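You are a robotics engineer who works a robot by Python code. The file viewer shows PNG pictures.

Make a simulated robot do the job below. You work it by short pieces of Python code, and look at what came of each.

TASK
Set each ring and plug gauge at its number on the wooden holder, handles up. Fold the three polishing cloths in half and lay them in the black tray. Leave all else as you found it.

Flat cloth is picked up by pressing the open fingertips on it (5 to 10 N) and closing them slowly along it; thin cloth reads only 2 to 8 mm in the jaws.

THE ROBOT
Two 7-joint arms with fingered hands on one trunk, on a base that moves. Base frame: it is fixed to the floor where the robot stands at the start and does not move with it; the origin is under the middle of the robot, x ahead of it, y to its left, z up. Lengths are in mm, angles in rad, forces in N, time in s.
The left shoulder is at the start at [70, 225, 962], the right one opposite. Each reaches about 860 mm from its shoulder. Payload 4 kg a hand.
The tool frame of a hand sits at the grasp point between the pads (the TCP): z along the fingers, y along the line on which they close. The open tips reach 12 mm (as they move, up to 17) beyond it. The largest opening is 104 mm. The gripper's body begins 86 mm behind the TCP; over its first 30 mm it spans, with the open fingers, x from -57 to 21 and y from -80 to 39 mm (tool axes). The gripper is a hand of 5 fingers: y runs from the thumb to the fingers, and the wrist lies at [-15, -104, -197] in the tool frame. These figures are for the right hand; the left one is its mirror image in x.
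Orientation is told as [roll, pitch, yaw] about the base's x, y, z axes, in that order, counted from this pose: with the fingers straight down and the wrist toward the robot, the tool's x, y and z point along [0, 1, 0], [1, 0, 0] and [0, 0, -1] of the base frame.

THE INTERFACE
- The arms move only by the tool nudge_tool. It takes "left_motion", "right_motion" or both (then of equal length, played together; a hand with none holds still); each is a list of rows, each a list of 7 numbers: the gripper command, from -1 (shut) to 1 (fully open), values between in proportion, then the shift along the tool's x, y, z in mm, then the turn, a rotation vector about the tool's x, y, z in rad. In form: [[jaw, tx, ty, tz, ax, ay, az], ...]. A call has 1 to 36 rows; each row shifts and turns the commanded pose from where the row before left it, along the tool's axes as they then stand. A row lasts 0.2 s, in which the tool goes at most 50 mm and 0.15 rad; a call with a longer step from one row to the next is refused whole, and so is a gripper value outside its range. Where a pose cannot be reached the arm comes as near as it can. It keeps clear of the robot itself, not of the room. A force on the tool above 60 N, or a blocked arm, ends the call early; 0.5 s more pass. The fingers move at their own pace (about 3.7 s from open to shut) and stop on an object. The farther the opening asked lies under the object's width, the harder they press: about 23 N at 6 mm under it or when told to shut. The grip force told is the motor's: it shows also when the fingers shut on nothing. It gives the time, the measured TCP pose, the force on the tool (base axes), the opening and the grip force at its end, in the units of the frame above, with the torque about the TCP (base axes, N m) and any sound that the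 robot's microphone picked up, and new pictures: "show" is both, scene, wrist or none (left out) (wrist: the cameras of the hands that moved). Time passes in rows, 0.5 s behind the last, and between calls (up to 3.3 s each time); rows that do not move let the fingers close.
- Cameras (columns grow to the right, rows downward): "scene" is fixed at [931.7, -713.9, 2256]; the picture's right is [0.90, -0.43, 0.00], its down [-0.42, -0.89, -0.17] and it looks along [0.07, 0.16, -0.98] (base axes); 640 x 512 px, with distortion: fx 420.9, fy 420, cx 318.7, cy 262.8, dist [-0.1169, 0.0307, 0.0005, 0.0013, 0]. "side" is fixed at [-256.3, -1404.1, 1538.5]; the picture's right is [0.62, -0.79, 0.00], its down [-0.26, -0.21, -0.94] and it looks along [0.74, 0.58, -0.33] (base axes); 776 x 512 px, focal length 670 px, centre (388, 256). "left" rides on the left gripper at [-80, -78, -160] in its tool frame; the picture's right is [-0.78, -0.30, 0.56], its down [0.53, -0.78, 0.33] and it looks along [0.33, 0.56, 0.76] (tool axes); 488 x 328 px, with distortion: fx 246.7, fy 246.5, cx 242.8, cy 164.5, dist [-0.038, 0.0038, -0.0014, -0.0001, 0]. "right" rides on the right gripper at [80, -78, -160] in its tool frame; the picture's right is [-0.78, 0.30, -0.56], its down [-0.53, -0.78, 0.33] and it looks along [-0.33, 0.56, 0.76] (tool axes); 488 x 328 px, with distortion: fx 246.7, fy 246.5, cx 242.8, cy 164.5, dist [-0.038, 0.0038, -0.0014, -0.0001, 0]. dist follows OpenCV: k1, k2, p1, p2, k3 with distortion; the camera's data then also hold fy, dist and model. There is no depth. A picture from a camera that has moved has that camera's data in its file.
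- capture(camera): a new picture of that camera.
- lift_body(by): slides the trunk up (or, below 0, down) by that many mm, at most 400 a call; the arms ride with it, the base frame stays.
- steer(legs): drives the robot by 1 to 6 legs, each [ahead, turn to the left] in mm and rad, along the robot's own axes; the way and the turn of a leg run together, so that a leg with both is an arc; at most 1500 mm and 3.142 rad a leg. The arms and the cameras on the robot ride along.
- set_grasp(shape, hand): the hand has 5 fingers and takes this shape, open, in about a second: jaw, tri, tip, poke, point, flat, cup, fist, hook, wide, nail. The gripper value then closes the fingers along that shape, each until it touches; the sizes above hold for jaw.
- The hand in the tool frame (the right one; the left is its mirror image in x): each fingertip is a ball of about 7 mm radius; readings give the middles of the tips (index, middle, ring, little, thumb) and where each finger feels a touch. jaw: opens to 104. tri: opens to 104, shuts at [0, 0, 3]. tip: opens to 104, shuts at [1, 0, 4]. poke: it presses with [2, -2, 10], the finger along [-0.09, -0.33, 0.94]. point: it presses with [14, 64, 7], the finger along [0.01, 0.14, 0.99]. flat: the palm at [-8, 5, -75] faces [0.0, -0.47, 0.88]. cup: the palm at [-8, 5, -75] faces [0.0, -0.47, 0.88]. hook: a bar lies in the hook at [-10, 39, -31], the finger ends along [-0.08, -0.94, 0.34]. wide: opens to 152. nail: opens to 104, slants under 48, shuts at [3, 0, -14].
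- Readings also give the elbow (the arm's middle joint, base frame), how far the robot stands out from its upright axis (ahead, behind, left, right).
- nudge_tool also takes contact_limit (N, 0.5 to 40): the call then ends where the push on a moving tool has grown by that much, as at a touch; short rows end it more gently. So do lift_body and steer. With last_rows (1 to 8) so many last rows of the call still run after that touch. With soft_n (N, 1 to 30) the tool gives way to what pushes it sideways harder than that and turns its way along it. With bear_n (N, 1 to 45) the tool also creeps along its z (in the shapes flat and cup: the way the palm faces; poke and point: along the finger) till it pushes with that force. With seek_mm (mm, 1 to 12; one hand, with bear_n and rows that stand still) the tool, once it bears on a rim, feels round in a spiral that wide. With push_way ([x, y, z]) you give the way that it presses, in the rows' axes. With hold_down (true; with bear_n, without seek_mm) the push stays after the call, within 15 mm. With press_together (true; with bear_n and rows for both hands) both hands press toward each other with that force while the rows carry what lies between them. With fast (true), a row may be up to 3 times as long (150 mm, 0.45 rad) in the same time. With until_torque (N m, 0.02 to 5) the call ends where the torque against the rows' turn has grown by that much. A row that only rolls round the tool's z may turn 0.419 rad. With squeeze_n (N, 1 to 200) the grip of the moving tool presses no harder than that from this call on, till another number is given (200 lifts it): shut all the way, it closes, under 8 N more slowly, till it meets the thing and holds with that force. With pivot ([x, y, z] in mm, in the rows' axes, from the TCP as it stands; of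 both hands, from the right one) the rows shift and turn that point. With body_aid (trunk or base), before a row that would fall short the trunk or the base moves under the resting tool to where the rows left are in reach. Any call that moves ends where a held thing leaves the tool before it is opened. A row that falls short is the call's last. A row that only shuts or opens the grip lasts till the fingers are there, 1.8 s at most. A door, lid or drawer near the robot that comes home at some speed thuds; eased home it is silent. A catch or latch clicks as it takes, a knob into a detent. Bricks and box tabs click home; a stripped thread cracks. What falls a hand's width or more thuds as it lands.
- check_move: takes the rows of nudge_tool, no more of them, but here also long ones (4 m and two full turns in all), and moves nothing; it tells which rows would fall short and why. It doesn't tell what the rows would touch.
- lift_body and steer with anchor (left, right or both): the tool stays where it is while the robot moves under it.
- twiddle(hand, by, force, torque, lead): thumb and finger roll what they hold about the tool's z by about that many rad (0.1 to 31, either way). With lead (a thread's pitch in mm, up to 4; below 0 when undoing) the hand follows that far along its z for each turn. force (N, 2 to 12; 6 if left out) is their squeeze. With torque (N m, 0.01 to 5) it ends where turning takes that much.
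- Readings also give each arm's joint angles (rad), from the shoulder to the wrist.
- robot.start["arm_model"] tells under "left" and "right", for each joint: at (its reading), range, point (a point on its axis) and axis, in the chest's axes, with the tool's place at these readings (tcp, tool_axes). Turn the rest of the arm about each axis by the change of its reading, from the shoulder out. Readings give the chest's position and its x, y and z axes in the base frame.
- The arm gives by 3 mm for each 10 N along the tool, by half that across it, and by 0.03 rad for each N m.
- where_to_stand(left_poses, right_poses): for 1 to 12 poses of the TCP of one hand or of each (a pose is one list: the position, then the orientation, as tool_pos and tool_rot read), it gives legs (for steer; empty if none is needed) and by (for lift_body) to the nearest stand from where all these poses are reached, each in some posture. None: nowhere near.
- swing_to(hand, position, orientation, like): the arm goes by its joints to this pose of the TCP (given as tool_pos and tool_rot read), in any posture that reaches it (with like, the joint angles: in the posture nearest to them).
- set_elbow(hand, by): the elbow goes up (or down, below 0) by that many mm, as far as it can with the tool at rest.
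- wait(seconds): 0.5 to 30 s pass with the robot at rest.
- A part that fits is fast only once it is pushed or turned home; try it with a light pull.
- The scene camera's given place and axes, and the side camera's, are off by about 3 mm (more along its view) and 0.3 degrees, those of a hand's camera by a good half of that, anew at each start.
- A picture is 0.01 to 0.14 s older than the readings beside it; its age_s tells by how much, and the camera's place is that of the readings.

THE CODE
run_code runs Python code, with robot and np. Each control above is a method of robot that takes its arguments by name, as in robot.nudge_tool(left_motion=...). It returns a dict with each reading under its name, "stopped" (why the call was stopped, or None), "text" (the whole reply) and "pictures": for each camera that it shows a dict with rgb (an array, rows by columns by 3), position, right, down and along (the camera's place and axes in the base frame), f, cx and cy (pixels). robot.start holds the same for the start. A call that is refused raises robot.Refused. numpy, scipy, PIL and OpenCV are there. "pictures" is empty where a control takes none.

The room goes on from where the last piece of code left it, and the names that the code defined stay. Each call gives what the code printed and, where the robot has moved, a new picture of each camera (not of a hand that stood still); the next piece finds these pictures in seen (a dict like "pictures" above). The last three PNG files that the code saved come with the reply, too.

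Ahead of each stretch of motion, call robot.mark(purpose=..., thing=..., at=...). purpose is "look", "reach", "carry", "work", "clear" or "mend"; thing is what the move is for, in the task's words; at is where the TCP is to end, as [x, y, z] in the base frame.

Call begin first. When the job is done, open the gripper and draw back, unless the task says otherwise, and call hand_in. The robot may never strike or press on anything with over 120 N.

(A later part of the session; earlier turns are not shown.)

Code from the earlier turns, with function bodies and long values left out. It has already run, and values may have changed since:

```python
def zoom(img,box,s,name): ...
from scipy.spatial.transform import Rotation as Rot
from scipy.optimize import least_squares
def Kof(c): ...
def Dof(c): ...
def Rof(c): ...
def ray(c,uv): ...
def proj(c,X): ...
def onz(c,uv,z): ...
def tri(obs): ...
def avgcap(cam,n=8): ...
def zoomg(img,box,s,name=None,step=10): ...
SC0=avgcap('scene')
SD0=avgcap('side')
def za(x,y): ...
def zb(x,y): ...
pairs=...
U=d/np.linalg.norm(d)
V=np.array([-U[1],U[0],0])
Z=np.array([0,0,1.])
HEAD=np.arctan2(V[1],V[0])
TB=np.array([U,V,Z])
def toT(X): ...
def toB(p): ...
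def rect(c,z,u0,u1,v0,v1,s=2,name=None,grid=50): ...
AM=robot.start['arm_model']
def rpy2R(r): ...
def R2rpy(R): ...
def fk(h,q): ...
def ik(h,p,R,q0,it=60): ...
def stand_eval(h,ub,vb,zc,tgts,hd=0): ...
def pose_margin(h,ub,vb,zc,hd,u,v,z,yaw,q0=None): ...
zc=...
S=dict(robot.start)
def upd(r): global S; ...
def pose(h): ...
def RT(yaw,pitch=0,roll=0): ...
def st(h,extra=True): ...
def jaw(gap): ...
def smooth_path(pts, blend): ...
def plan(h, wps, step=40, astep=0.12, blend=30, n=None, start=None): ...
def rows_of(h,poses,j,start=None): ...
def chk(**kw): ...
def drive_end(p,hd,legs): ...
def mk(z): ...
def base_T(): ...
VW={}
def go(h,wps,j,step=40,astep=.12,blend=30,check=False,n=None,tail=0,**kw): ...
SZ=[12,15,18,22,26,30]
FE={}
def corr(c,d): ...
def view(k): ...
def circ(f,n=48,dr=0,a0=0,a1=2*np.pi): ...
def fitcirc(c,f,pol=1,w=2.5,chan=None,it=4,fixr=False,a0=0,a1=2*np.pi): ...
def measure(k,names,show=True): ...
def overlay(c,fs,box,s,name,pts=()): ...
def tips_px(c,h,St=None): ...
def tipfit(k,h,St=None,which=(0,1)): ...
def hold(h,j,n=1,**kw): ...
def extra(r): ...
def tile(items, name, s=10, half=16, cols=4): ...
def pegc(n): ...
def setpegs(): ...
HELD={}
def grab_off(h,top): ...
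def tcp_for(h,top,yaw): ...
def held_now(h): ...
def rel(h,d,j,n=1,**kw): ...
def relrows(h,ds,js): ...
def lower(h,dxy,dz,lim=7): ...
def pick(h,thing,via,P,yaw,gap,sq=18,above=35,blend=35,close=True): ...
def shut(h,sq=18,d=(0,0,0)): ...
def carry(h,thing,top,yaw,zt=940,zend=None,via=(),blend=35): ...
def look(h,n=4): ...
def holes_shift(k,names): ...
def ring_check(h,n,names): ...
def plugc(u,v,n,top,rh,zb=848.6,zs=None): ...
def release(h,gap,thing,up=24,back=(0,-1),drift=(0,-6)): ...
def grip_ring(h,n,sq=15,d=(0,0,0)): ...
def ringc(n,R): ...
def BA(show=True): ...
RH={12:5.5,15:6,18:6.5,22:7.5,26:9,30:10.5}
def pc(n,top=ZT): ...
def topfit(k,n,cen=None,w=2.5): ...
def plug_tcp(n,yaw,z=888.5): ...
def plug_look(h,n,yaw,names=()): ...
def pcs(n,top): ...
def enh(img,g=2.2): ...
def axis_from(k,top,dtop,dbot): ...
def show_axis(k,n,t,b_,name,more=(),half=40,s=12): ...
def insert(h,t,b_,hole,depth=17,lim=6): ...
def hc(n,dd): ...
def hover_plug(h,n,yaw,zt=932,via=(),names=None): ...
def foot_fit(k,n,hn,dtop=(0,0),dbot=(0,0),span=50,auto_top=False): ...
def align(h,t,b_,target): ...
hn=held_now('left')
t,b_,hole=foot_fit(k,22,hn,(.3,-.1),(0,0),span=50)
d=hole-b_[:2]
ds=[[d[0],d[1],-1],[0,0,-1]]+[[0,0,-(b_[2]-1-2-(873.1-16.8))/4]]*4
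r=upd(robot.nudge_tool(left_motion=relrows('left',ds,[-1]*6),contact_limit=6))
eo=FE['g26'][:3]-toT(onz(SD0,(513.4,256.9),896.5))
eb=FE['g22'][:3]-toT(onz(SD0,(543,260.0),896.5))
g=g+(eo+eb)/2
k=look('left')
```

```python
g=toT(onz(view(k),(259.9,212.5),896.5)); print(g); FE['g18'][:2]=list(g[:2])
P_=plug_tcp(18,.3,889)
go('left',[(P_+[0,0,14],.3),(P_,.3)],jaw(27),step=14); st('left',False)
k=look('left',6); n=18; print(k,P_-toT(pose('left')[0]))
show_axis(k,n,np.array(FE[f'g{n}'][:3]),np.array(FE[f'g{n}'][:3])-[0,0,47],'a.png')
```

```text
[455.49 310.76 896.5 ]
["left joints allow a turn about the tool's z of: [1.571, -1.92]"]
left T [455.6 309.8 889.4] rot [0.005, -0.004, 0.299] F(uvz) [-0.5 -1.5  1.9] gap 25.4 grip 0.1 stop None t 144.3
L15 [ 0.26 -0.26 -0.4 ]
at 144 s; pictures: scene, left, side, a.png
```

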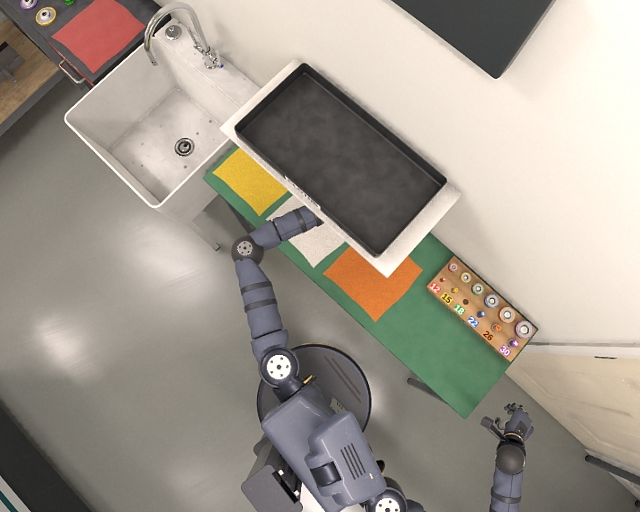

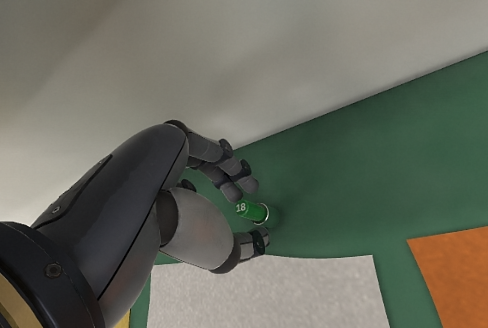

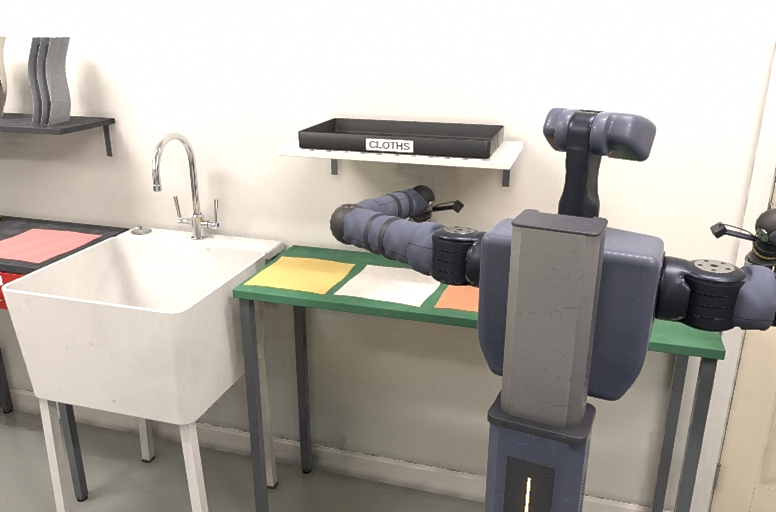

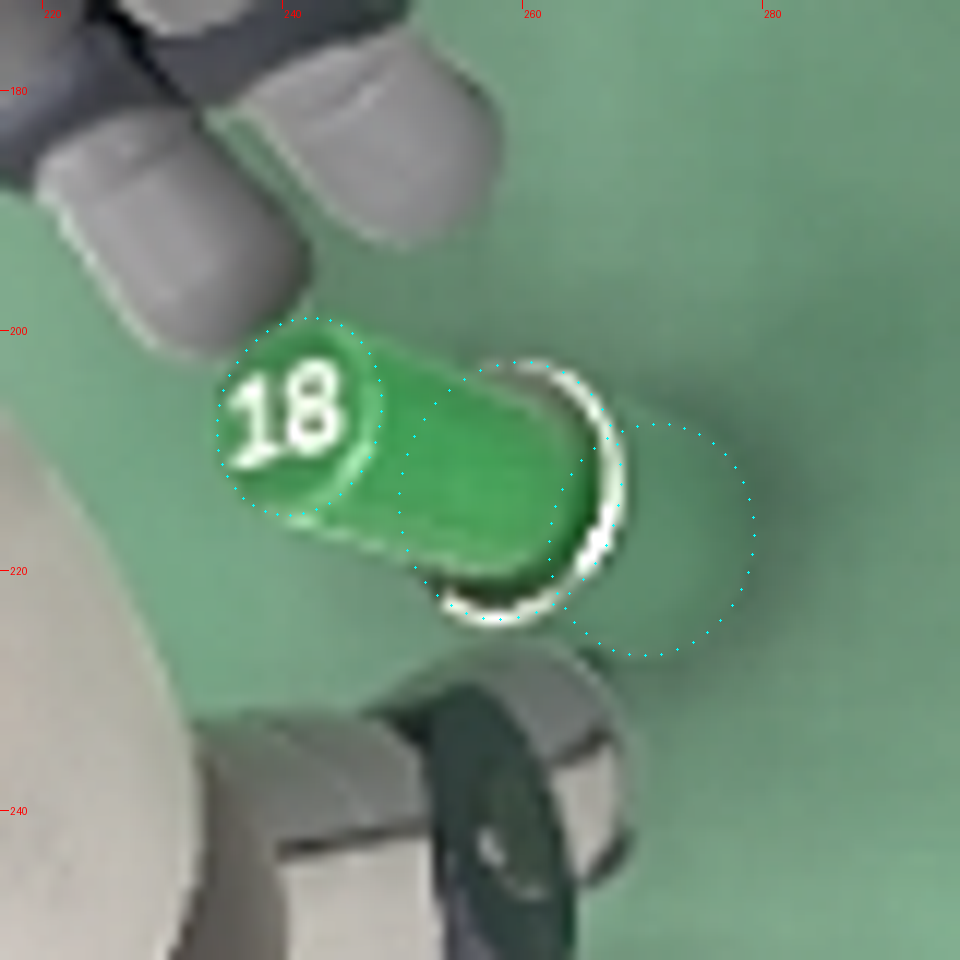

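```python
shut('left',8); grab_off('left',FE['g18'][:3])
T=tcp_for('left',[*FE['h18'][:2],873.2+48+6],-.1); p=toT(pose('left')[0])
robot.mark(purpose='carry',thing='plug gauge 18',at=toB([T[0],T[1],897]).tolist())
go('left',[((p[0],p[1],925),None),((820,238,928),0),((T[0],245,928),-.1),((T[0],T[1],T[2]+3),-.1),(T,-.1)],-1,check=True,blend=35); st('left')
k=look('left',8); hn=held_now('left'); print(k,hn); show_axis(k,18,hn,hn-[0,0,47],'a.png',[FE['h18']])
```

```text
left T [455.7 309.9 889.3] rot [0.005, -0.004, 0.297] F(uvz) [-0.1 -1.7  2.9] gap 3.2 grip 7.5 stop None t 145.8
   q [1.492, 1.257, -1.51, 1.48, 1.098, -1.068, 0.794] elbow [ 378.  -90. 1092.] chest [ 874. -361. 1100.]
['left_mean force: [-1.58, -0.24, 2.35]', 'left_touch: [[-4.8, 5.9, 3.3], [4.4, 5.7, 3.6], -, -, [-1.0, -4.2, 3.1]]', 'right_mean force: [1.62, -0.25, -1.15]']
held offset (tool) [ 0.01  0.95 -7.2 ]
["left joints allow a turn about the tool's z of: [1.745, -1.222]"]
left T [965.8 288.9 921.4] rot [-0.003, 0.002, -0.099] F(uvz) [ 2.9 -1.4 -0.9] gap 4.5 grip 8.1 stop None t 149.5
   q [1.58, 0.25, -1.518, 1.356, 0.972, -1.374, 1.208] elbow [ 652.   74. 1102.] chest [ 874. -361. 1098.]
L16 [965.89 289.88 928.59]
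at 149 s; pictures: scene, left, side, a.png
```

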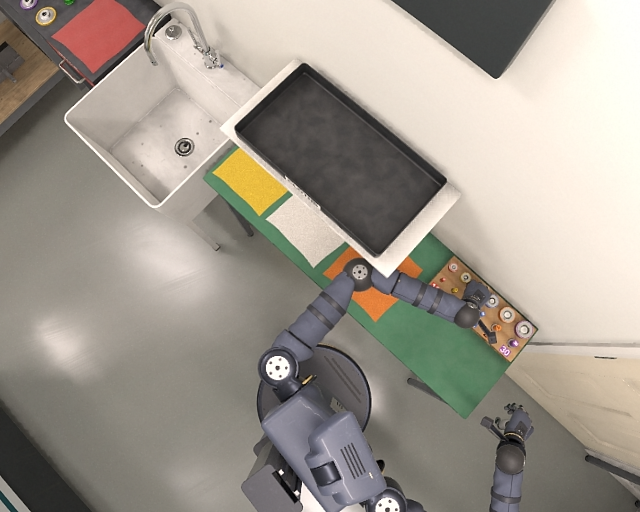

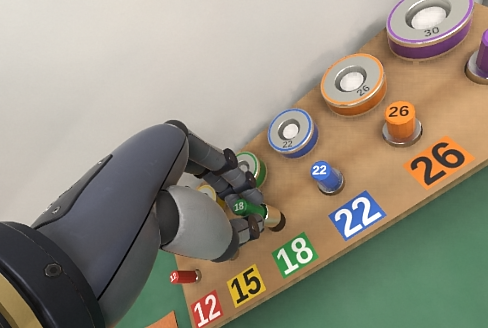

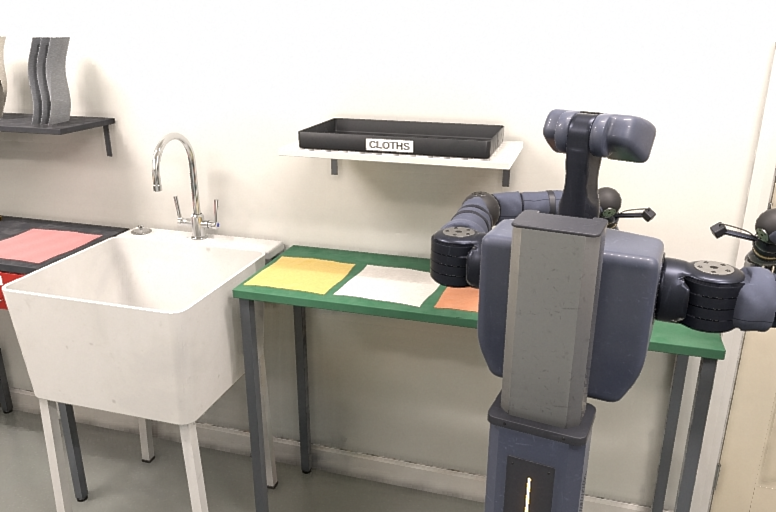

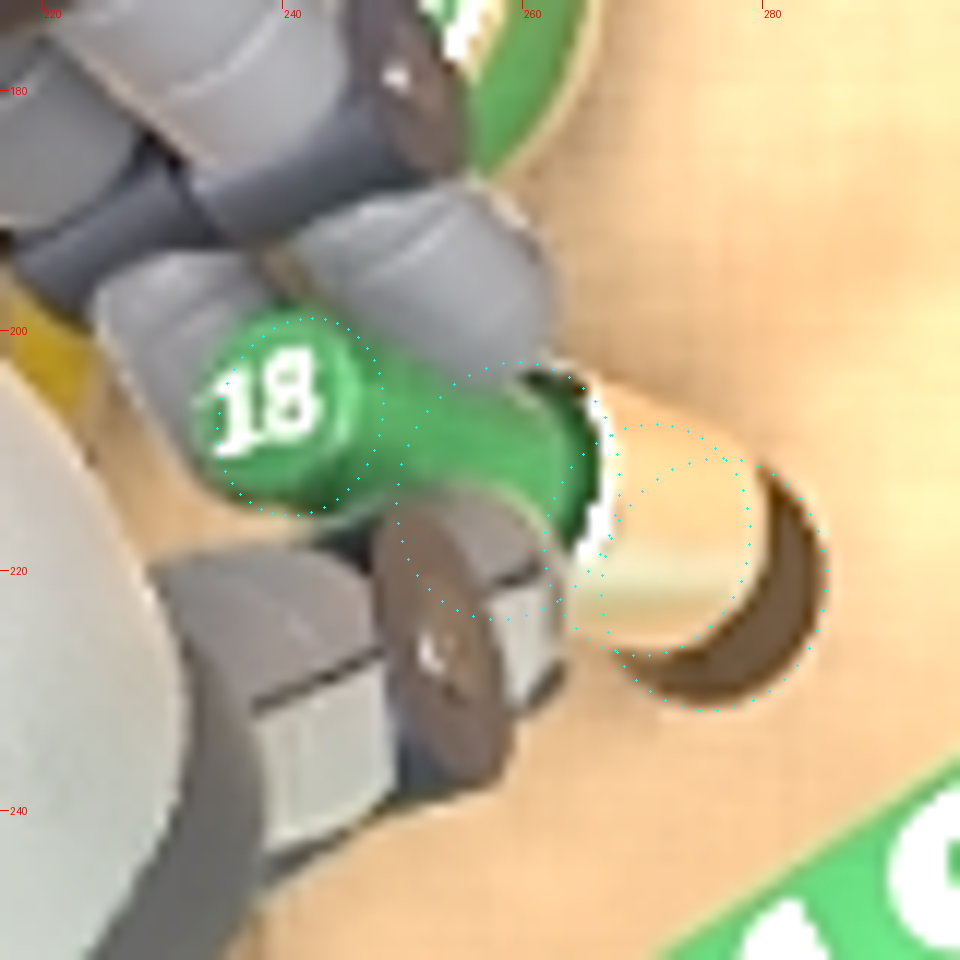

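```python
t,b_,hole=foot_fit(k,18,hn,(-1.5,-1.15),(1.2,-.7),span=45)
def align2(h,t,b_,target):
    p,R=pose(h); a=(t-b_)/np.linalg.norm(t-b_); aB=a@TB; w=np.cross(aB,Z); Q=Rot.from_rotvec(w).as_matrix()
    HELD[h]=R.T@(toB(t)-p); p1=toB(target)+Q@(p-toB(b_)); Qh=Rot.from_rotvec(w*.6).as_matrix()
    ps=[(p*.4+p1*.6,Qh@R),(p1,Q@R)]
    r=upd(robot.nudge_tool(**{h+'_motion':rows_of(h,ps,-1)})); extra(r); st(h,False)
align2('left',t,b_,np.array([hole[0],hole[1],877.3]))
k=look('left',8); hn=held_now('left'); print(k,hn)
t,b_,hole=foot_fit(k,18,hn,(0,0),(0,0),span=45)
```

```text
foot (array([967.36, 289.59, 882.29,   9.  ]), 64, 0.0908302034234314)
hole (array([965.84, 287.75, 873.08,   9.65]), 64, 0.09046863479507827) [966.   287.41]
top [965.14 291.46 928.59] foot [967.4  289.57 881.59] lean [-2.7  2.3]
['left_touch: [[-5.4, 6.5, 3.8], [3.3, 5.6, 5.3], -, -, [0.2, -5.4, 3.3]]']
left T [966.6 285.7 916.9] rot [0.047, -0.033, -0.098] F(uvz) [ 1.7  0.1 -0.6] gap 4.5 grip 8.0 stop None t 150.4
L17 [966.25 287.96 924.21]
foot (array([966.53, 287.55, 877.91,   9.  ]), 64, 0.0879713285308048)
hole (array([965.53, 287.74, 873.08,   9.65]), 64, 0.09947637419339816) [966.   287.41]
top [966.25 287.96 924.21] foot [966.54 287.55 877.21] lean [-0.3  0.5]
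at 150 s; pictures: scene, left, side, a.png
```

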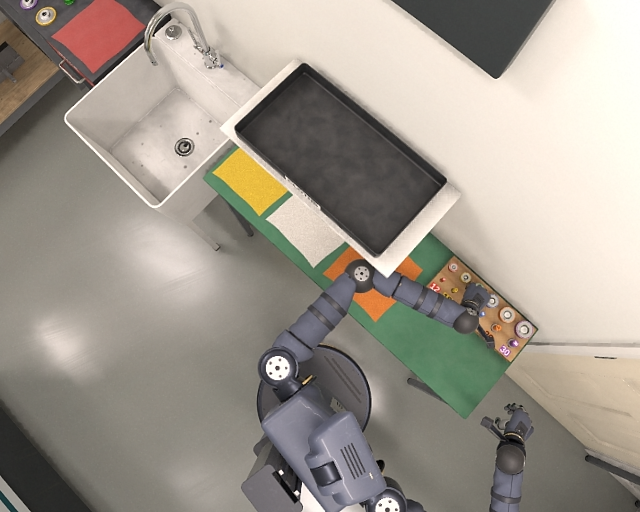

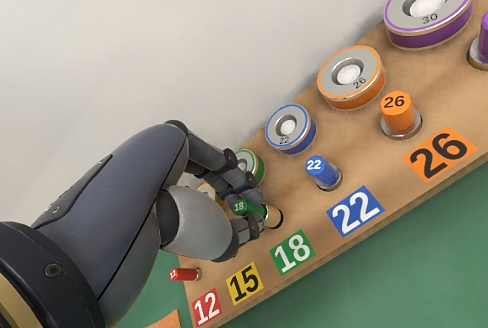

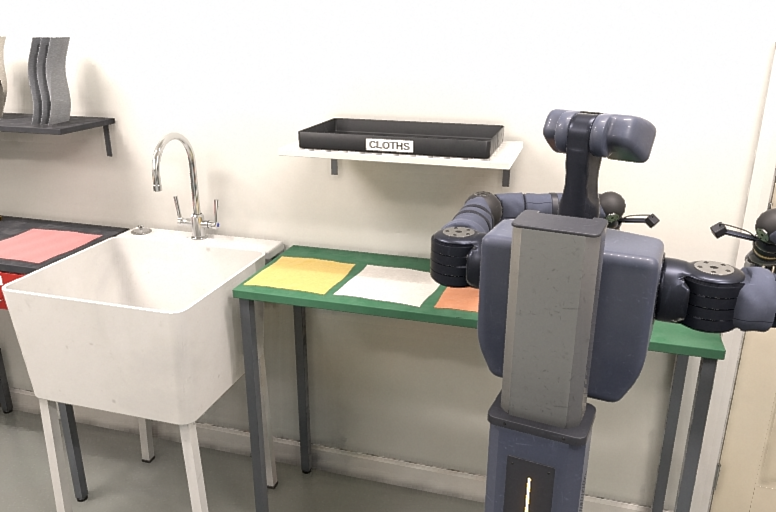

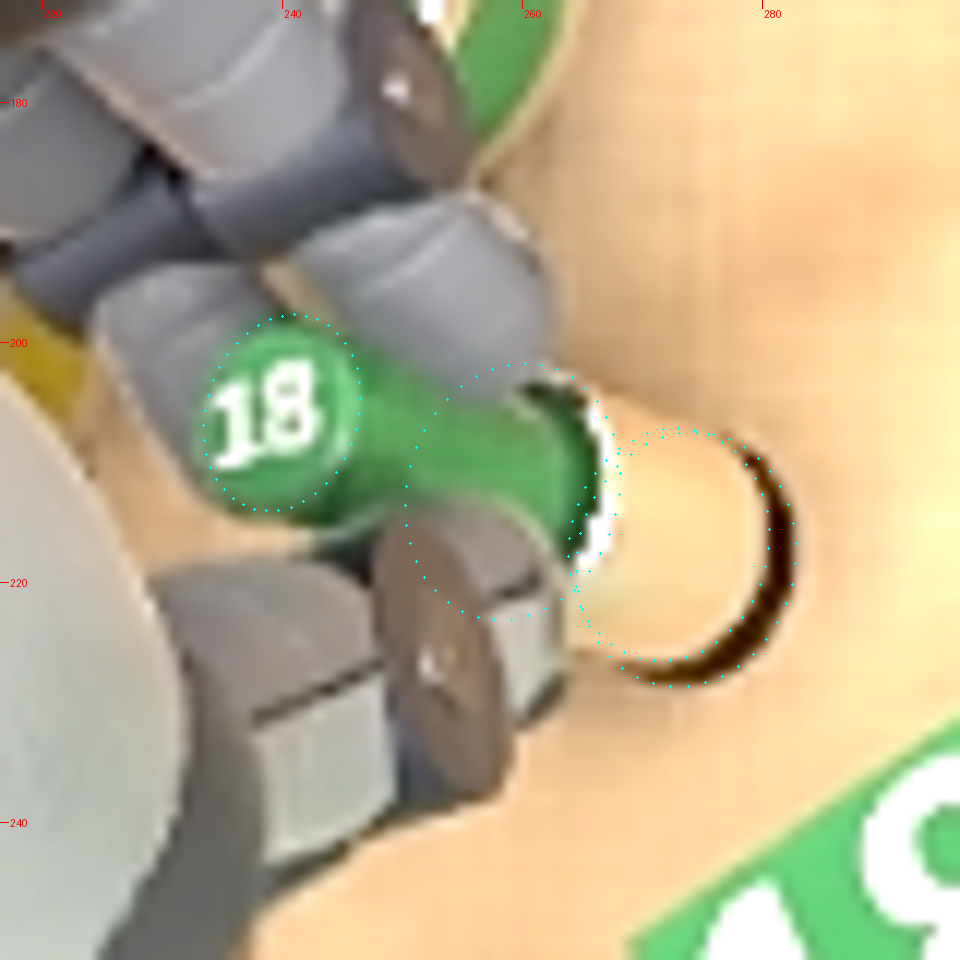

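```python
d=(hole-b_[:2])*.85; print('shift',d)
ds=[[d[0],d[1],-1],[0,0,-2]]+[[0,0,-(b_[2]-1-3-(873.1-16.8))/4]]*4
r=upd(robot.nudge_tool(left_motion=relrows('left',ds,[-1]*6),contact_limit=6)); extra(r); st('left',False); print(held_now('left'))
```

```text
shift [-0.86  0.17]
['left_touch: [[-4.7, 5.8, 4.2], [3.7, 5.5, 5.0], -, -, [0.3, -4.5, 2.8]]']
left T [965.9 286.1 897.1] rot [0.047, -0.031, -0.098] F(uvz) [-0.7 -0.9  1.4] gap 4.5 grip 8.4 stop None t 152.1
[965.55 288.36 904.41]
at 152 s; pictures: scene, left, side
```

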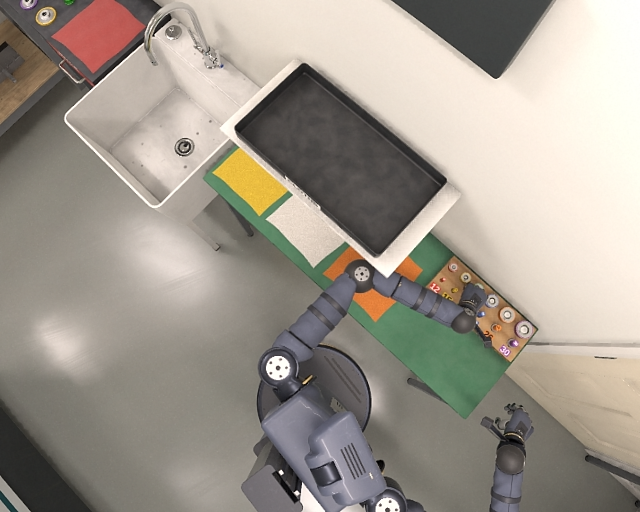

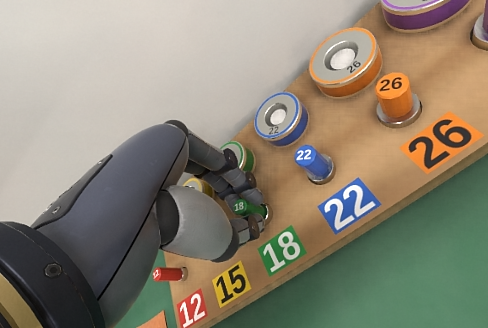

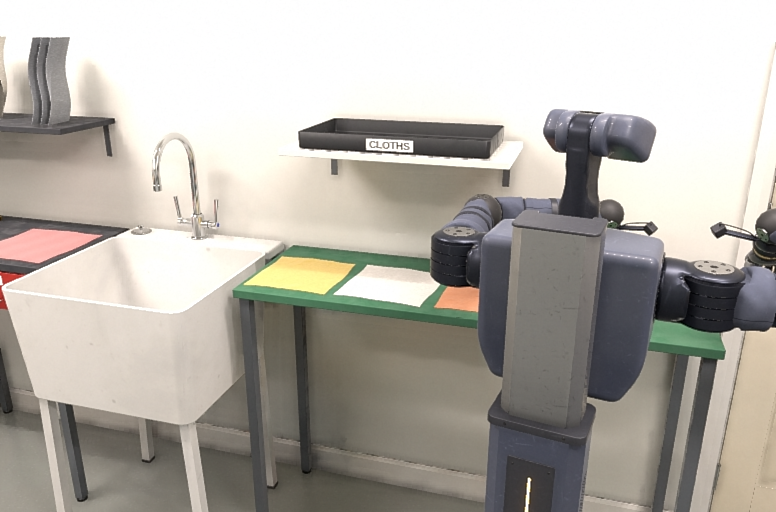

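```python
# tune the two fixed cameras on points known from the hand cameras
known={'h12':FE['h12'][:3],'h30':FE['h30'][:3],'p30':FE['p30'][:3],'p12':FE['p12'][:3],'ring30':FE['r30'][:3],'ring26':FE['r26'][:3],'ring12':FE['r12'][:3],'ring15':FE['r15'][:3]}
wc={'or_br':toT(onz(view('R10'),(171.5,92),850)),'or_fr':toT(onz(view('R14'),(53.5,127),850)),'or_fl':toT(onz(view('L0'),(289,297),850)),'or_br2':toT(onz(view('L0'),(361.3,28.7),850)),
'wh_fr':toT(onz(view('L0'),(263.5,316),850)),'wh_br':toT(onz(view('L14'),(377.3,255),850)),'wh_bl':toT(onz(view('L14'),(167.5,264.5),850)),'or_bl':toT(onz(view('L14'),(407.8,241.3),850))}
for k_,v_ in wc.items(): print(k_,v_.round(1))
osc=[(known[k_],pairs[k_][0]) for k_ in known]+[(wc['or_br'],zc(932,918)),(wc['or_fr'],zc(742,1128)),(wc['or_fl'],zc(531,935)),(wc['wh_fr'],zc(494,913))]
osd=[(known[k_],pairs[k_][1]) for k_ in known]+[(wc['or_br'],zb(556,196)),(wc['or_fr'],zb(520,336)),(wc['or_fl'],zb(136,290)),(wc['wh_fr'],(419.3,306.3)),(wc['wh_bl'],(366.3,264.2)),(wc['wh_br'],(444.6,273.8)),(wc['or_bl'],(453,273.8)),(FE['g18'][:3],(422.4,252)),(FE['g26'][:3],(513.4,256.9))]
def tune(c,ob):
    X=toB(np.array([o[0] for o in ob])); uv=np.array([o[1] for o in ob])
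    so=least_squares(lambda d:np.r_[((proj(corr(c,d),X)-uv)/.4).ravel(),d/np.array([3,3,5,.005,.005,.005])],np.zeros(6),x_scale=[1,1,1,.001,.001,.001],loss='soft_l1'); print(so.x.round(4),np.abs(so.fun[:-6]).max()*.4); return so.x
DSC=tune(SC0,osc); DSD=tune(SD0,osd); SCc=corr(SC0,DSC); SDc=corr(SD0,DSD)
for k_ in pairs:
    if k_.startswith(('t','sh')): print(k_,toT(tri([(SCc,pairs[k_][0]),(SDc,pairs[k_][1])])[0]).round(1))
for k_,(a,b_) in {'ye_fl':(zc(88,530),(242.5,284)),'ye_fr':(zc(278,706),(324,293.6)),'wh_fl':(zc(302,717),(332.3,293.8)),'sink_fr':((155,206),(176,312)),'spout':((155,63),(156.5,190)),'spout_top':((170,5),(171,133))}.items():
    X,e=tri([(SCc,a),(SDc,b_)]); print(k_,toT(X).round(1),e)
rect(SDc,850,-30,830,-10,330,1.7,'a.png'); rect(SCc,850,-30,830,-10,330,1.7,'b.png'); rect(SCc,1224,120,720,60,430,2.2,'c.png')
```

```text
or_br [793.  279.5 850. ]
or_fr [791.3  36.1 850. ]
or_fl [552.3  35.5 850. ]
or_br2 [793.5 279.7 850. ]
wh_fr [515.4  28.9 850. ]
wh_br [530.8 270.5 850. ]
wh_bl [291.8 283.5 850. ]
or_bl [554.  277.6 850. ]
Traceback (most recent call last):
  File "code73", line 7, in <module>
    osc=[(known[k_],pairs[k_][0]) for k_ in known]+[(wc['or_br'],zc(932,918)),(wc['or_fr'],zc(742,1128)),(wc['or_fl'],zc(531,935)),(wc['wh_fr'],zc(494,913))]
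                                                                 ~~^^^^^^^^^
TypeError: 'int' object is not callable
at 152 s; pictures: none, as the robot has not moved
```

```python
zA=lambda x,y:(370+x/6-.5,230+y/6-.5); zB=lambda x,y:(400+x/4-.5,235+y/4-.5); zC=lambda x,y:(190+x/4-.5,40+y/4-.5)
osc=[(known[k_],pairs[k_][0]) for k_ in known]+[(wc['or_br'],zC(932,918)),(wc['or_fr'],zC(742,1128)),(wc['or_fl'],zC(531,935)),(wc['wh_fr'],zC(494,913))]
osd=[(known[k_],pairs[k_][1]) for k_ in known]+[(wc['or_br'],zB(556,196)),(wc['or_fr'],zB(520,336)),(wc['or_fl'],zB(136,290)),(wc['wh_fr'],(419.3,306.3)),(wc['wh_bl'],(366.3,264.2)),(wc['wh_br'],(444.6,273.8)),(wc['or_bl'],(453,273.8)),(FE['g18'][:3],(422.4,252)),(FE['g26'][:3],(513.4,256.9))]
def tune(c,ob):
    X=toB(np.array([o[0] for o in ob])); uv=np.array([o[1] for o in ob])
    so=least_squares(lambda d:np.r_[((proj(corr(c,d),X)-uv)/.4).ravel(),d/np.array([3,3,5,.005,.005,.005])],np.zeros(6),x_scale=[1,1,1,.001,.001,.001],loss='soft_l1'); print(so.x.round(4).tolist(),np.abs(so.fun[:-6]).max()*.4); return so.x
DSC=tune(SC0,osc); DSD=tune(SD0,osd); SCc=corr(SC0,DSC); SDc=corr(SD0,DSD)
for k_ in pairs:
    if k_.startswith(('t','sh')): print(k_,toT(tri([(SCc,pairs[k_][0]),(SDc,pairs[k_][1])])[0]).round(1))
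for k_,(a,b_) in {'ye_fl':(zC(88,530),(242.5,284)),'ye_fr':(zC(278,706),(324,293.6)),'wh_fl':(zC(302,717),(332.3,293.8)),'sink_fr':((155,206),(176,312)),'spout':((155,63),(156.5,190)),'spout_top':((170,5),(171,133))}.items():
    X,e=tri([(SCc,a),(SDc,b_)]); print(k_,toT(X).round(1),e)
rect(SDc,850,-30,830,-10,330,1.7,'a.png'); rect(SCc,850,-30,830,-10,330,1.7,'b.png'); rect(SCc,1224,120,720,60,430,2.2,'c.png')
```

```text
[1.2342, 1.1759, 1.8956, 0.0018, -0.0015, 0.0002] 0.9029470338382453
[-0.6458, 1.4098, 3.8202, 0.0001, -0.0009, 0.0012] 0.8774001098990425
tbl_fr [1220.8   -0.2  848.1]
tbl_fl [  4.   -0.6 842.9]
shelf_fr [ 714.4  100.2 1202.9]
shelf_fl [ 112.    99.  1205.2]
shelf_br [ 711.4  395.8 1218.2]
tray_fl [ 168.   112.8 1263.4]
tray_fr [ 659.7  107.1 1263.1]
tray_br [ 657.4  377.6 1259.6]
tray_bl [ 164.9  376.4 1259. ]
ye_fl [ 15.5  34.8 850.6] [array([0.3, 0.2]), array([-0.4, -0.2])]
ye_fr [256.   33.9 851.5] [array([0.2, 0.1]), array([-0.3, -0.1])]
wh_fl [277.4  41.  850.6] [array([0.1, 0. ]), array([-0.1, -0. ])]
sink_fr [ -42.3 -191.4  856.1] [array([-0.1, -0. ]), array([0.1, 0. ])]
spout [-306.5  148.2 1064. ] [array([-0., -0.]), array([0., 0.])]
spout_top [-320.9  280.7 1204.9] [array([-2.4, -1.3]), array([2.3, 1.3])]
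at 152 s; pictures: a.png, b.png, c.png
```

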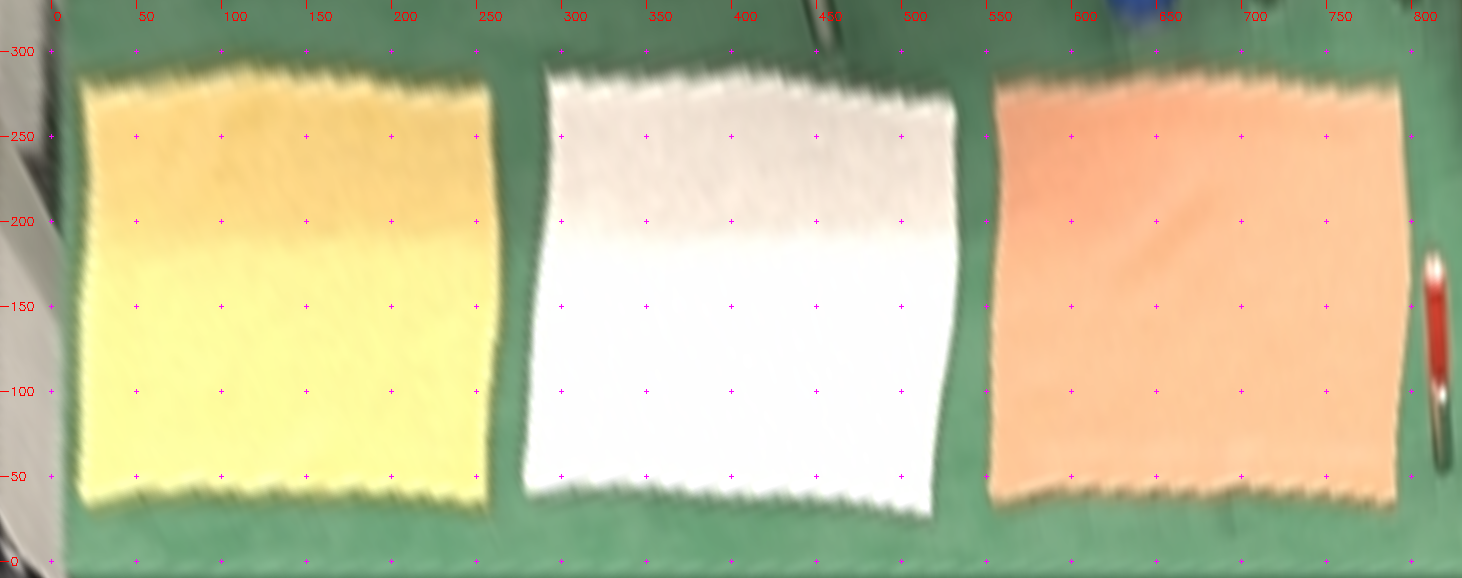

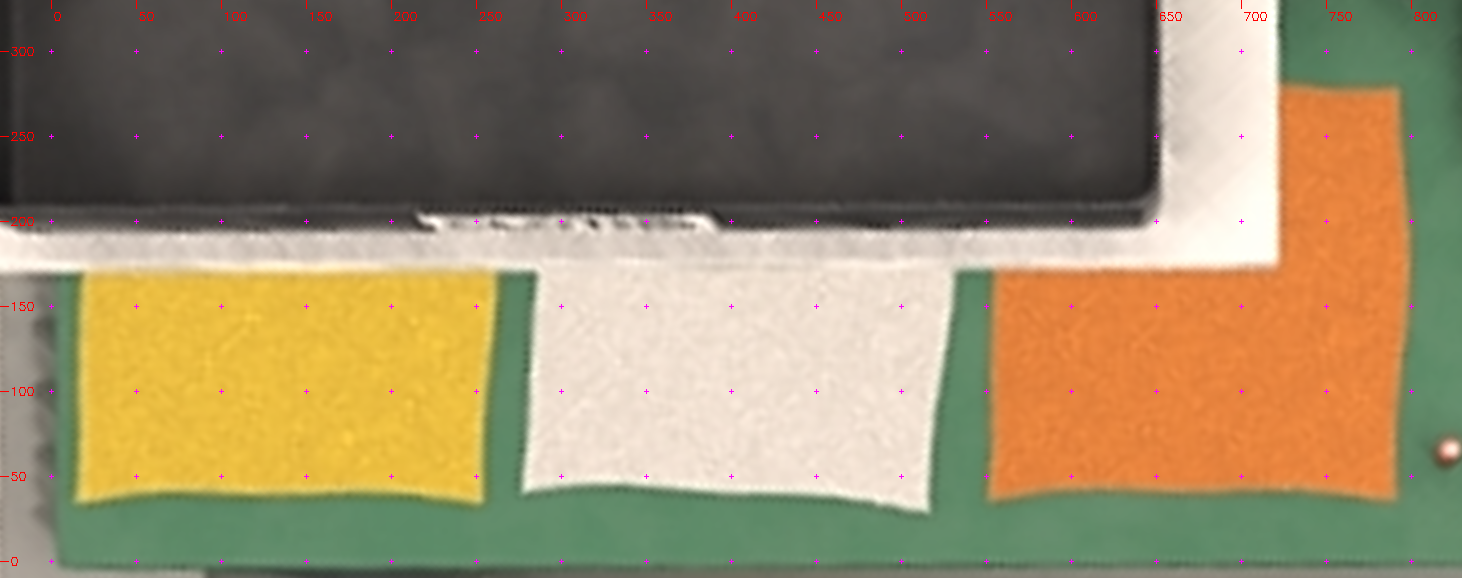

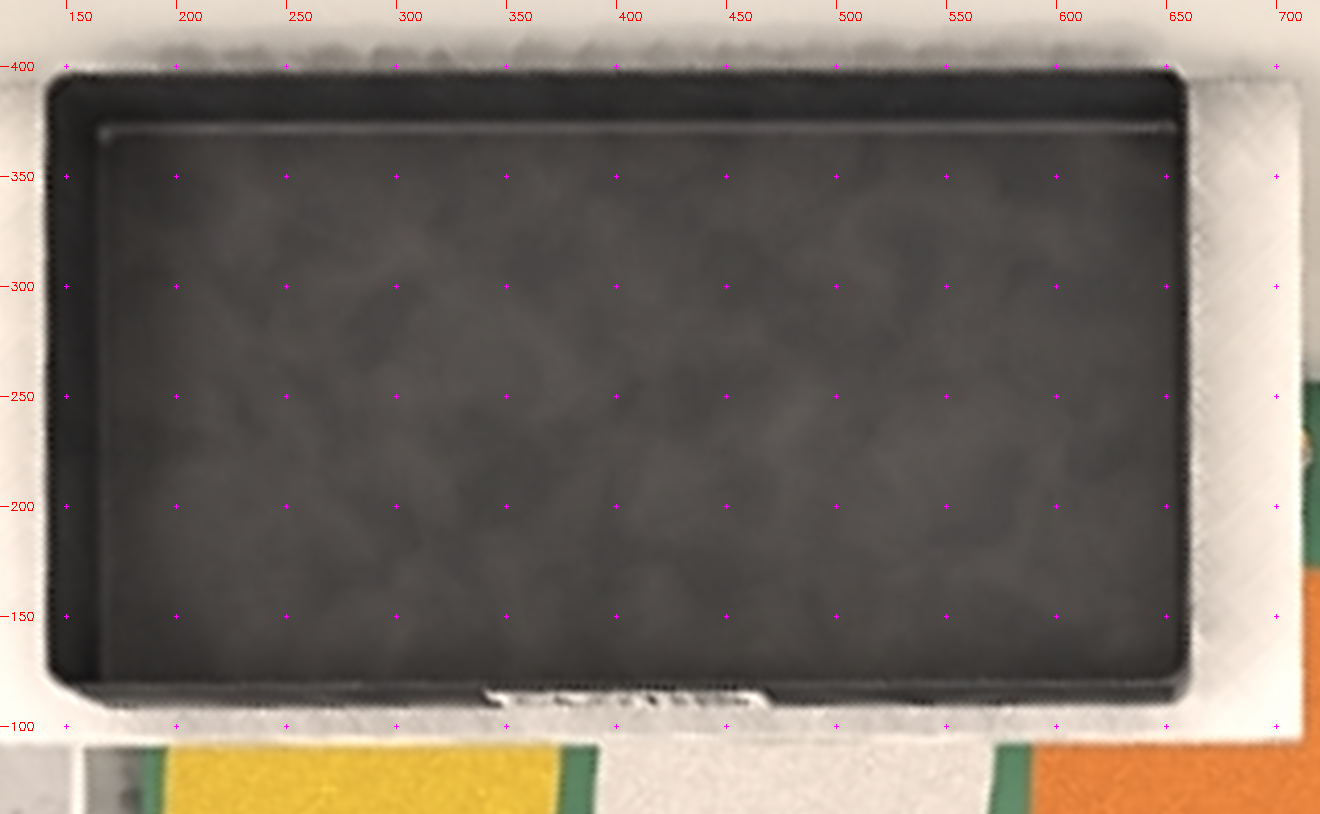

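```python
CL={'white':((308,163.5),(507.5,152)),'orange':((576.5,158.5),(776,159)),'yellow':((41,158.5),(240.5,156.5))}
def RP(yaw,pitch=0,roll=0):
    # yaw about z, then the whole is pitched about the bench's u axis (fingers to the wall for pitch>0) and rolled about v
    return Rot.from_rotvec(U*pitch).as_matrix()@Rot.from_rotvec(V*roll).as_matrix()@RT(yaw)
print((TB@RP(0,.5)[:,2]).round(2))
def ev(h,bs,pT,R,q0=None):
    Rz=Rot.from_euler('z',HEAD+bs[3]).as_matrix(); c=toB(bs[:3])
    q,e,mg,pts=ik(h,Rz.T@(toB(pT)-c),Rz.T@R,AM[h]['at'] if q0 is None else q0,40)
    return q,e,min(mg,q[3]-.3),toT(c+Rz@pts[3]),toT(c+Rz@pts[5])
for bs in[(405,-350,0),(405,-320,0),(405,-380,0),(450,-350,.1)]:
    print('stand',bs)
    for nm,(a,b_) in CL.items():
        out=[]
        for h,pp,y in(('left',a,-.15),('right',b_,.15)):
            for v,z in((pp[1],858),(20,1000)):
                q,e,mg,el,wr=ev(h,(bs[0],bs[1],1100,bs[2]),(pp[0],v,z),RP(y)); out.append(f'{mg if e<1 else -e:5.2f} el v{el[1]:4.0f} z{el[2]:5.0f}')
        print('  ',nm,' | '.join(out))
    for nm,uc in(('trayL',295),('trayR',530)):
        out=[]
        for h,du,y in(('left',-100,-.15),('right',100,.15)):
            for v,z,pt in((355,1360,.45),(245,1245,.45),(245,1245,-.4)):
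                q,e,mg,el,wr=ev(h,(bs[0],bs[1],1435,bs[2]),(uc+du,v,z),RP(y,pt)); out.append(f'{mg if e<1 else -e:5.2f} el v{el[1]:4.0f} z{el[2]:5.0f}')
        print('  ',nm,' | '.join(out))
```

```text
[-0.    0.48 -0.88]
stand (405, -350, 0)
   white  0.43 el v -20 z 1072 | -3.41 el v -31 z 1165 |  0.39 el v -30 z 1039 | -5.33 el v -25 z 1134
   orange  0.29 el v  45 z 1088 |  0.23 el v  26 z 1200 |  0.53 el v-215 z 1081 |  0.16 el v-341 z 1113
   yellow  0.52 el v-210 z 1089 |  0.14 el v-330 z 1099 |  0.31 el v  44 z 1056 |  0.20 el v  35 z 1170
   trayL  0.86 el v -42 z 1443 |  0.41 el v-100 z 1402 |  0.57 el v -18 z 1434 |  0.67 el v  43 z 1440 |  0.58 el v  28 z 1376 |  0.48 el v  47 z 1419
   trayR  0.64 el v  43 z 1471 |  0.61 el v  39 z 1421 |  0.56 el v  49 z 1441 |  0.86 el v -45 z 1415 |  0.42 el v-116 z 1376 |  0.50 el v -22 z 1413
stand (405, -320, 0)
   white  0.33 el v   6 z 1072 | -27.85 el v   0 z 1174 |  0.28 el v  -5 z 1038 | -28.19 el v   8 z 1144
   orange  0.29 el v  75 z 1091 |  0.20 el v  51 z 1207 |  0.43 el v-211 z 1090 |  0.09 el v-344 z 1111
   yellow  0.42 el v-207 z 1093 |  0.07 el v-331 z 1092 |  0.31 el v  74 z 1057 |  0.17 el v  60 z 1179
   trayL  0.73 el v -27 z 1444 |  0.30 el v -85 z 1404 |  0.57 el v  -3 z 1434 |  0.70 el v  70 z 1442 |  0.49 el v  58 z 1377 |  0.46 el v  74 z 1416
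   trayR  0.68 el v  70 z 1475 |  0.53 el v  68 z 1424 |  0.54 el v  77 z 1441 |  0.73 el v -31 z 1415 |  0.31 el v-102 z 1380 |  0.49 el v  -8 z 1411
stand (405, -380, 0)
   white  0.54 el v -44 z 1072 |  0.10 el v -61 z 1157 |  0.50 el v -54 z 1039 |  0.10 el v -56 z 1127
   orange  0.28 el v  15 z 1086 |  0.26 el v   0 z 1193 |  0.64 el v-219 z 1073 |  0.24 el v-337 z 1111
   yellow  0.62 el v-215 z 1085 |  0.22 el v-330 z 1103 |  0.31 el v  13 z 1056 |  0.24 el v   8 z 1164
   trayL  1.00 el v -57 z 1443 |  0.52 el v-115 z 1401 |  0.58 el v -33 z 1435 |  0.63 el v  16 z 1440 |  0.66 el v  -0 z 1375 |  0.51 el v  20 z 1423
   trayR  0.60 el v  16 z 1468 |  0.69 el v   9 z 1417 |  0.49 el v  20 z 1441 |  1.00 el v -59 z 1416 |  0.53 el v-130 z 1373 |  0.51 el v -36 z 1415
stand (450, -350, 0.1)
   white  0.49 el v -63 z 1069 |  0.04 el v -92 z 1153 |  0.35 el v  13 z 1040 | -5.39 el v  30 z 1143
   orange  0.30 el v  27 z 1088 |  0.28 el v  11 z 1200 |  0.39 el v-190 z 1091 |  0.03 el v-314 z 1109
   yellow  0.67 el v-230 z 1083 |  0.29 el v-353 z 1104 |  0.30 el v  58 z 1057 |  0.18 el v  45 z 1169
   trayL  0.97 el v -70 z 1441 |  0.51 el v-139 z 1398 |  0.58 el v -42 z 1435 |  0.70 el v  69 z 1443 |  0.49 el v  61 z 1380 |  0.47 el v  71 z 1418
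   trayR  0.62 el v  15 z 1468 |  0.66 el v   4 z 1415 |  0.52 el v  24 z 1441 |  0.76 el v -16 z 1417 |  0.33 el v -75 z 1380 |  0.49 el v   4 z 1412
at 152 s; pictures: none, as the robot has not moved
```

```python
def go2(wl,wr,j,step=40,astep=.12,blend=30,check=True,tail=0,**kw):
    n=max(len(plan('left',wl,step,astep,blend)),len(plan('right',wr,step,astep,blend)))
    pl=plan('left',wl,step,astep,blend,n); pr=plan('right',wr,step,astep,blend,n)
    return run2(pl+[pl[-1]]*tail,pr+[pr[-1]]*tail,j,check,**kw)
def run2(pl,pr,j,check=True,**kw):
    rl=rows_of('left',pl,j); rr=rows_of('right',pr,j)
    if check:
        t=robot.check_move(left_motion=rl,right_motion=rr)['text']
        if not t.startswith('every row is in reach'): print('NOT MOVED',t[:900]); return None
    r=upd(robot.nudge_tool(left_motion=rl,right_motion=rr,**kw)); st('left'); st('right'); extra(r); return r
def rob2T(a,l,z):
    b=base_T(); return np.array([b[0]-a*np.sin(b[3])-l*np.cos(b[3]),b[1]+a*np.cos(b[3])-l*np.sin(b[3]),z])
release('left',22,'plug gauge 18',up=28,back=(0,0),drift=(0,0))
hd=base_T()[3]
robot.mark(purpose='reach',thing='white polishing cloth',at=toB([308,163,858]).tolist())
pL=toT(pose('left')[0])
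go2([(pL+[-10,-25,16],-.1),(rob2T(445,150,945),hd-.15)],[(rob2T(445,-150,945),hd+.15)],jaw(62))
print(S['stands out'])
SCg=avgcap('scene',4); rect(corr(SCg,DSC),890,800,1230,200,420,3,'a.png',0)
```

```text
left T [965.9 285.7 925.2] rot [0.047, -0.033, -0.098] F(uvz) [ 1.3 -1.4 -0.4] gap 21.4 grip 0.0 stop None t 154.1
left T [795.4 101.8 944.8] rot [0.004, 0.0, -0.302] F(uvz) [1.2 0.3 0.5] gap 61.4 grip 0.0 stop None t 156.1
   q [1.606, 0.948, -1.443, 2.363, 1.079, -1.475, 1.276] elbow [ 442.  -11. 1110.] chest [ 875. -361. 1100.]
right T [1091.3   55.6  944.6] rot [-0.002, 0.003, -0.003] F(uvz) [-1.5  1.1 -2.3] gap 62.1 grip 0.0 stop None t 156.1
   q [1.607, 0.949, -1.443, 2.361, 1.084, -1.468, 1.269] elbow [1393. -160. 1111.] chest [ 875. -361. 1100.]
[]
[520.0, 270.0, 550.0, 550.0]
at 156 s; pictures: scene, right, left, side, a.png
```

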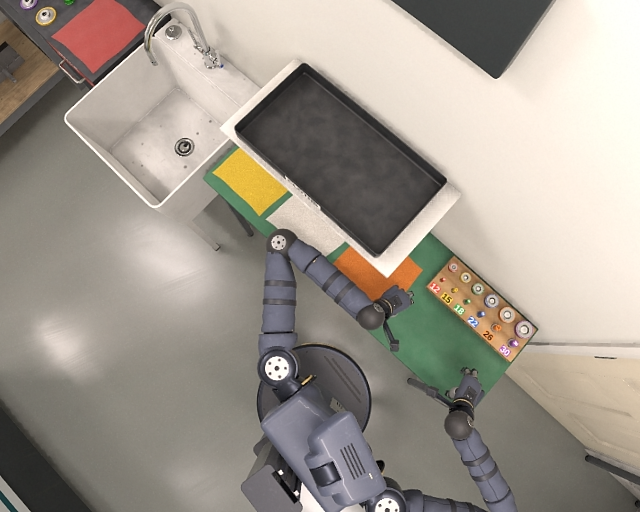

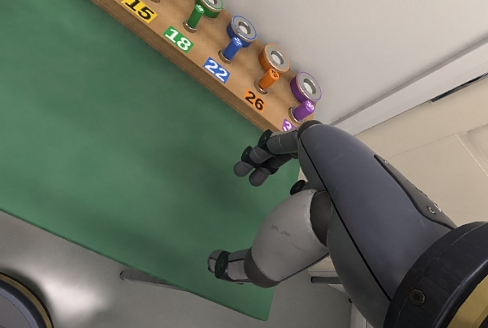

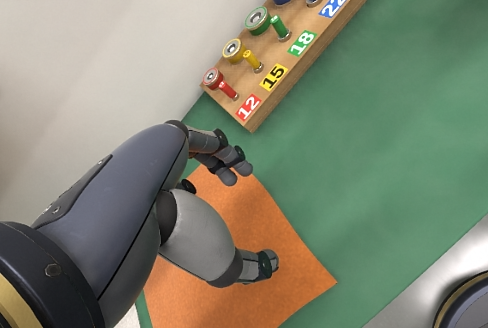

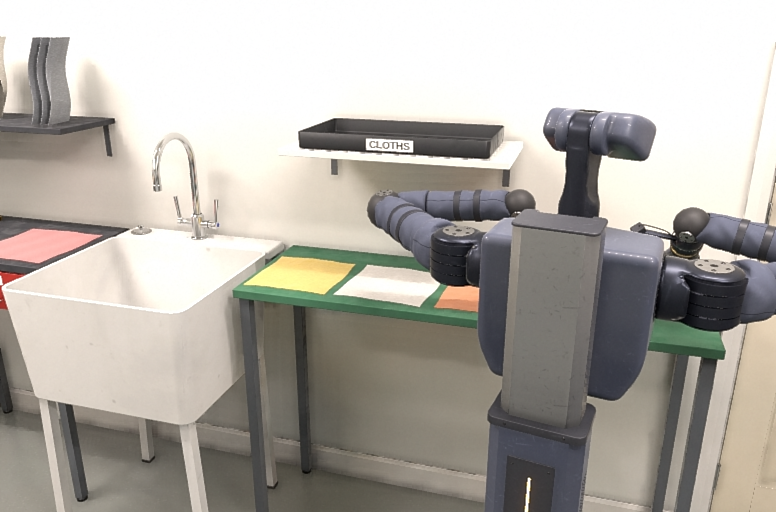

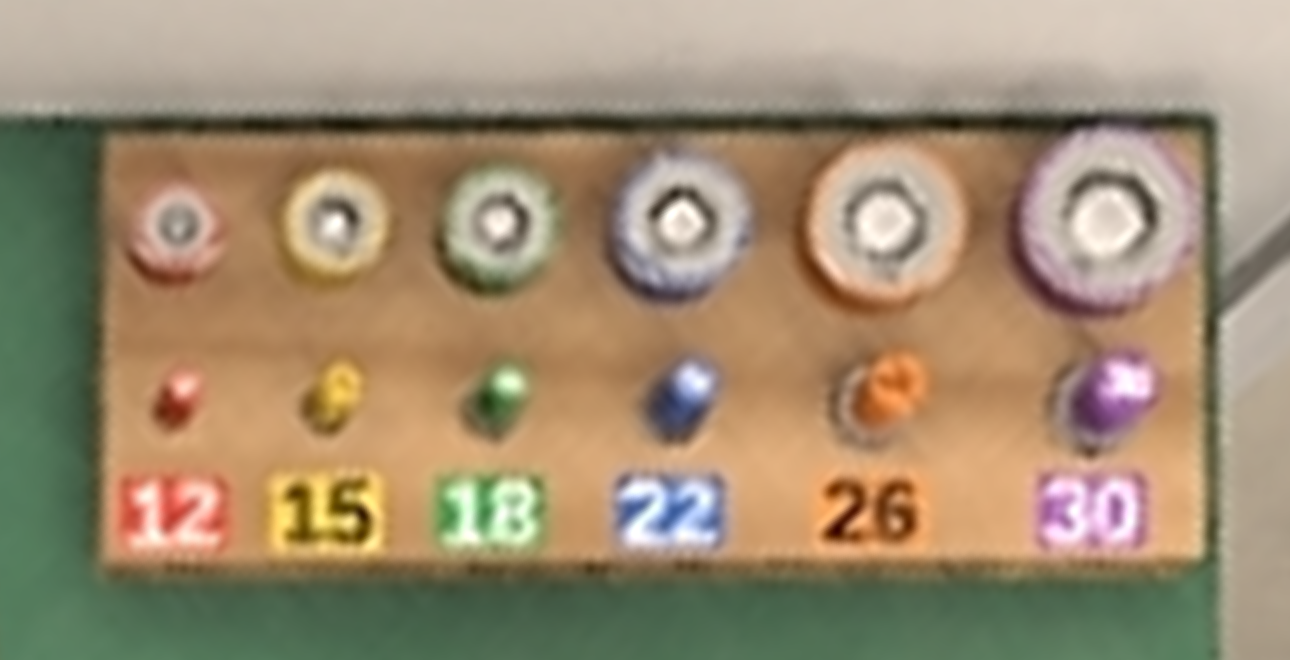

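```python
kr=look('right',6); kl=look('left',6)
def allc(): return [[*FE[f'p{n}'][:2],892.5 if n>15 else 891.3,n/2] for n in SZ]+[[*FE[f'h{n}'][:2],905,RH[n]] for n in SZ]
overlay(view(kr),allc(),(160,0,340,140),7,'a.png'); overlay(view(kl),allc(),(190,0,350,130),7,'b.png')
```

```text
at 156 s; pictures: a.png, b.png
```

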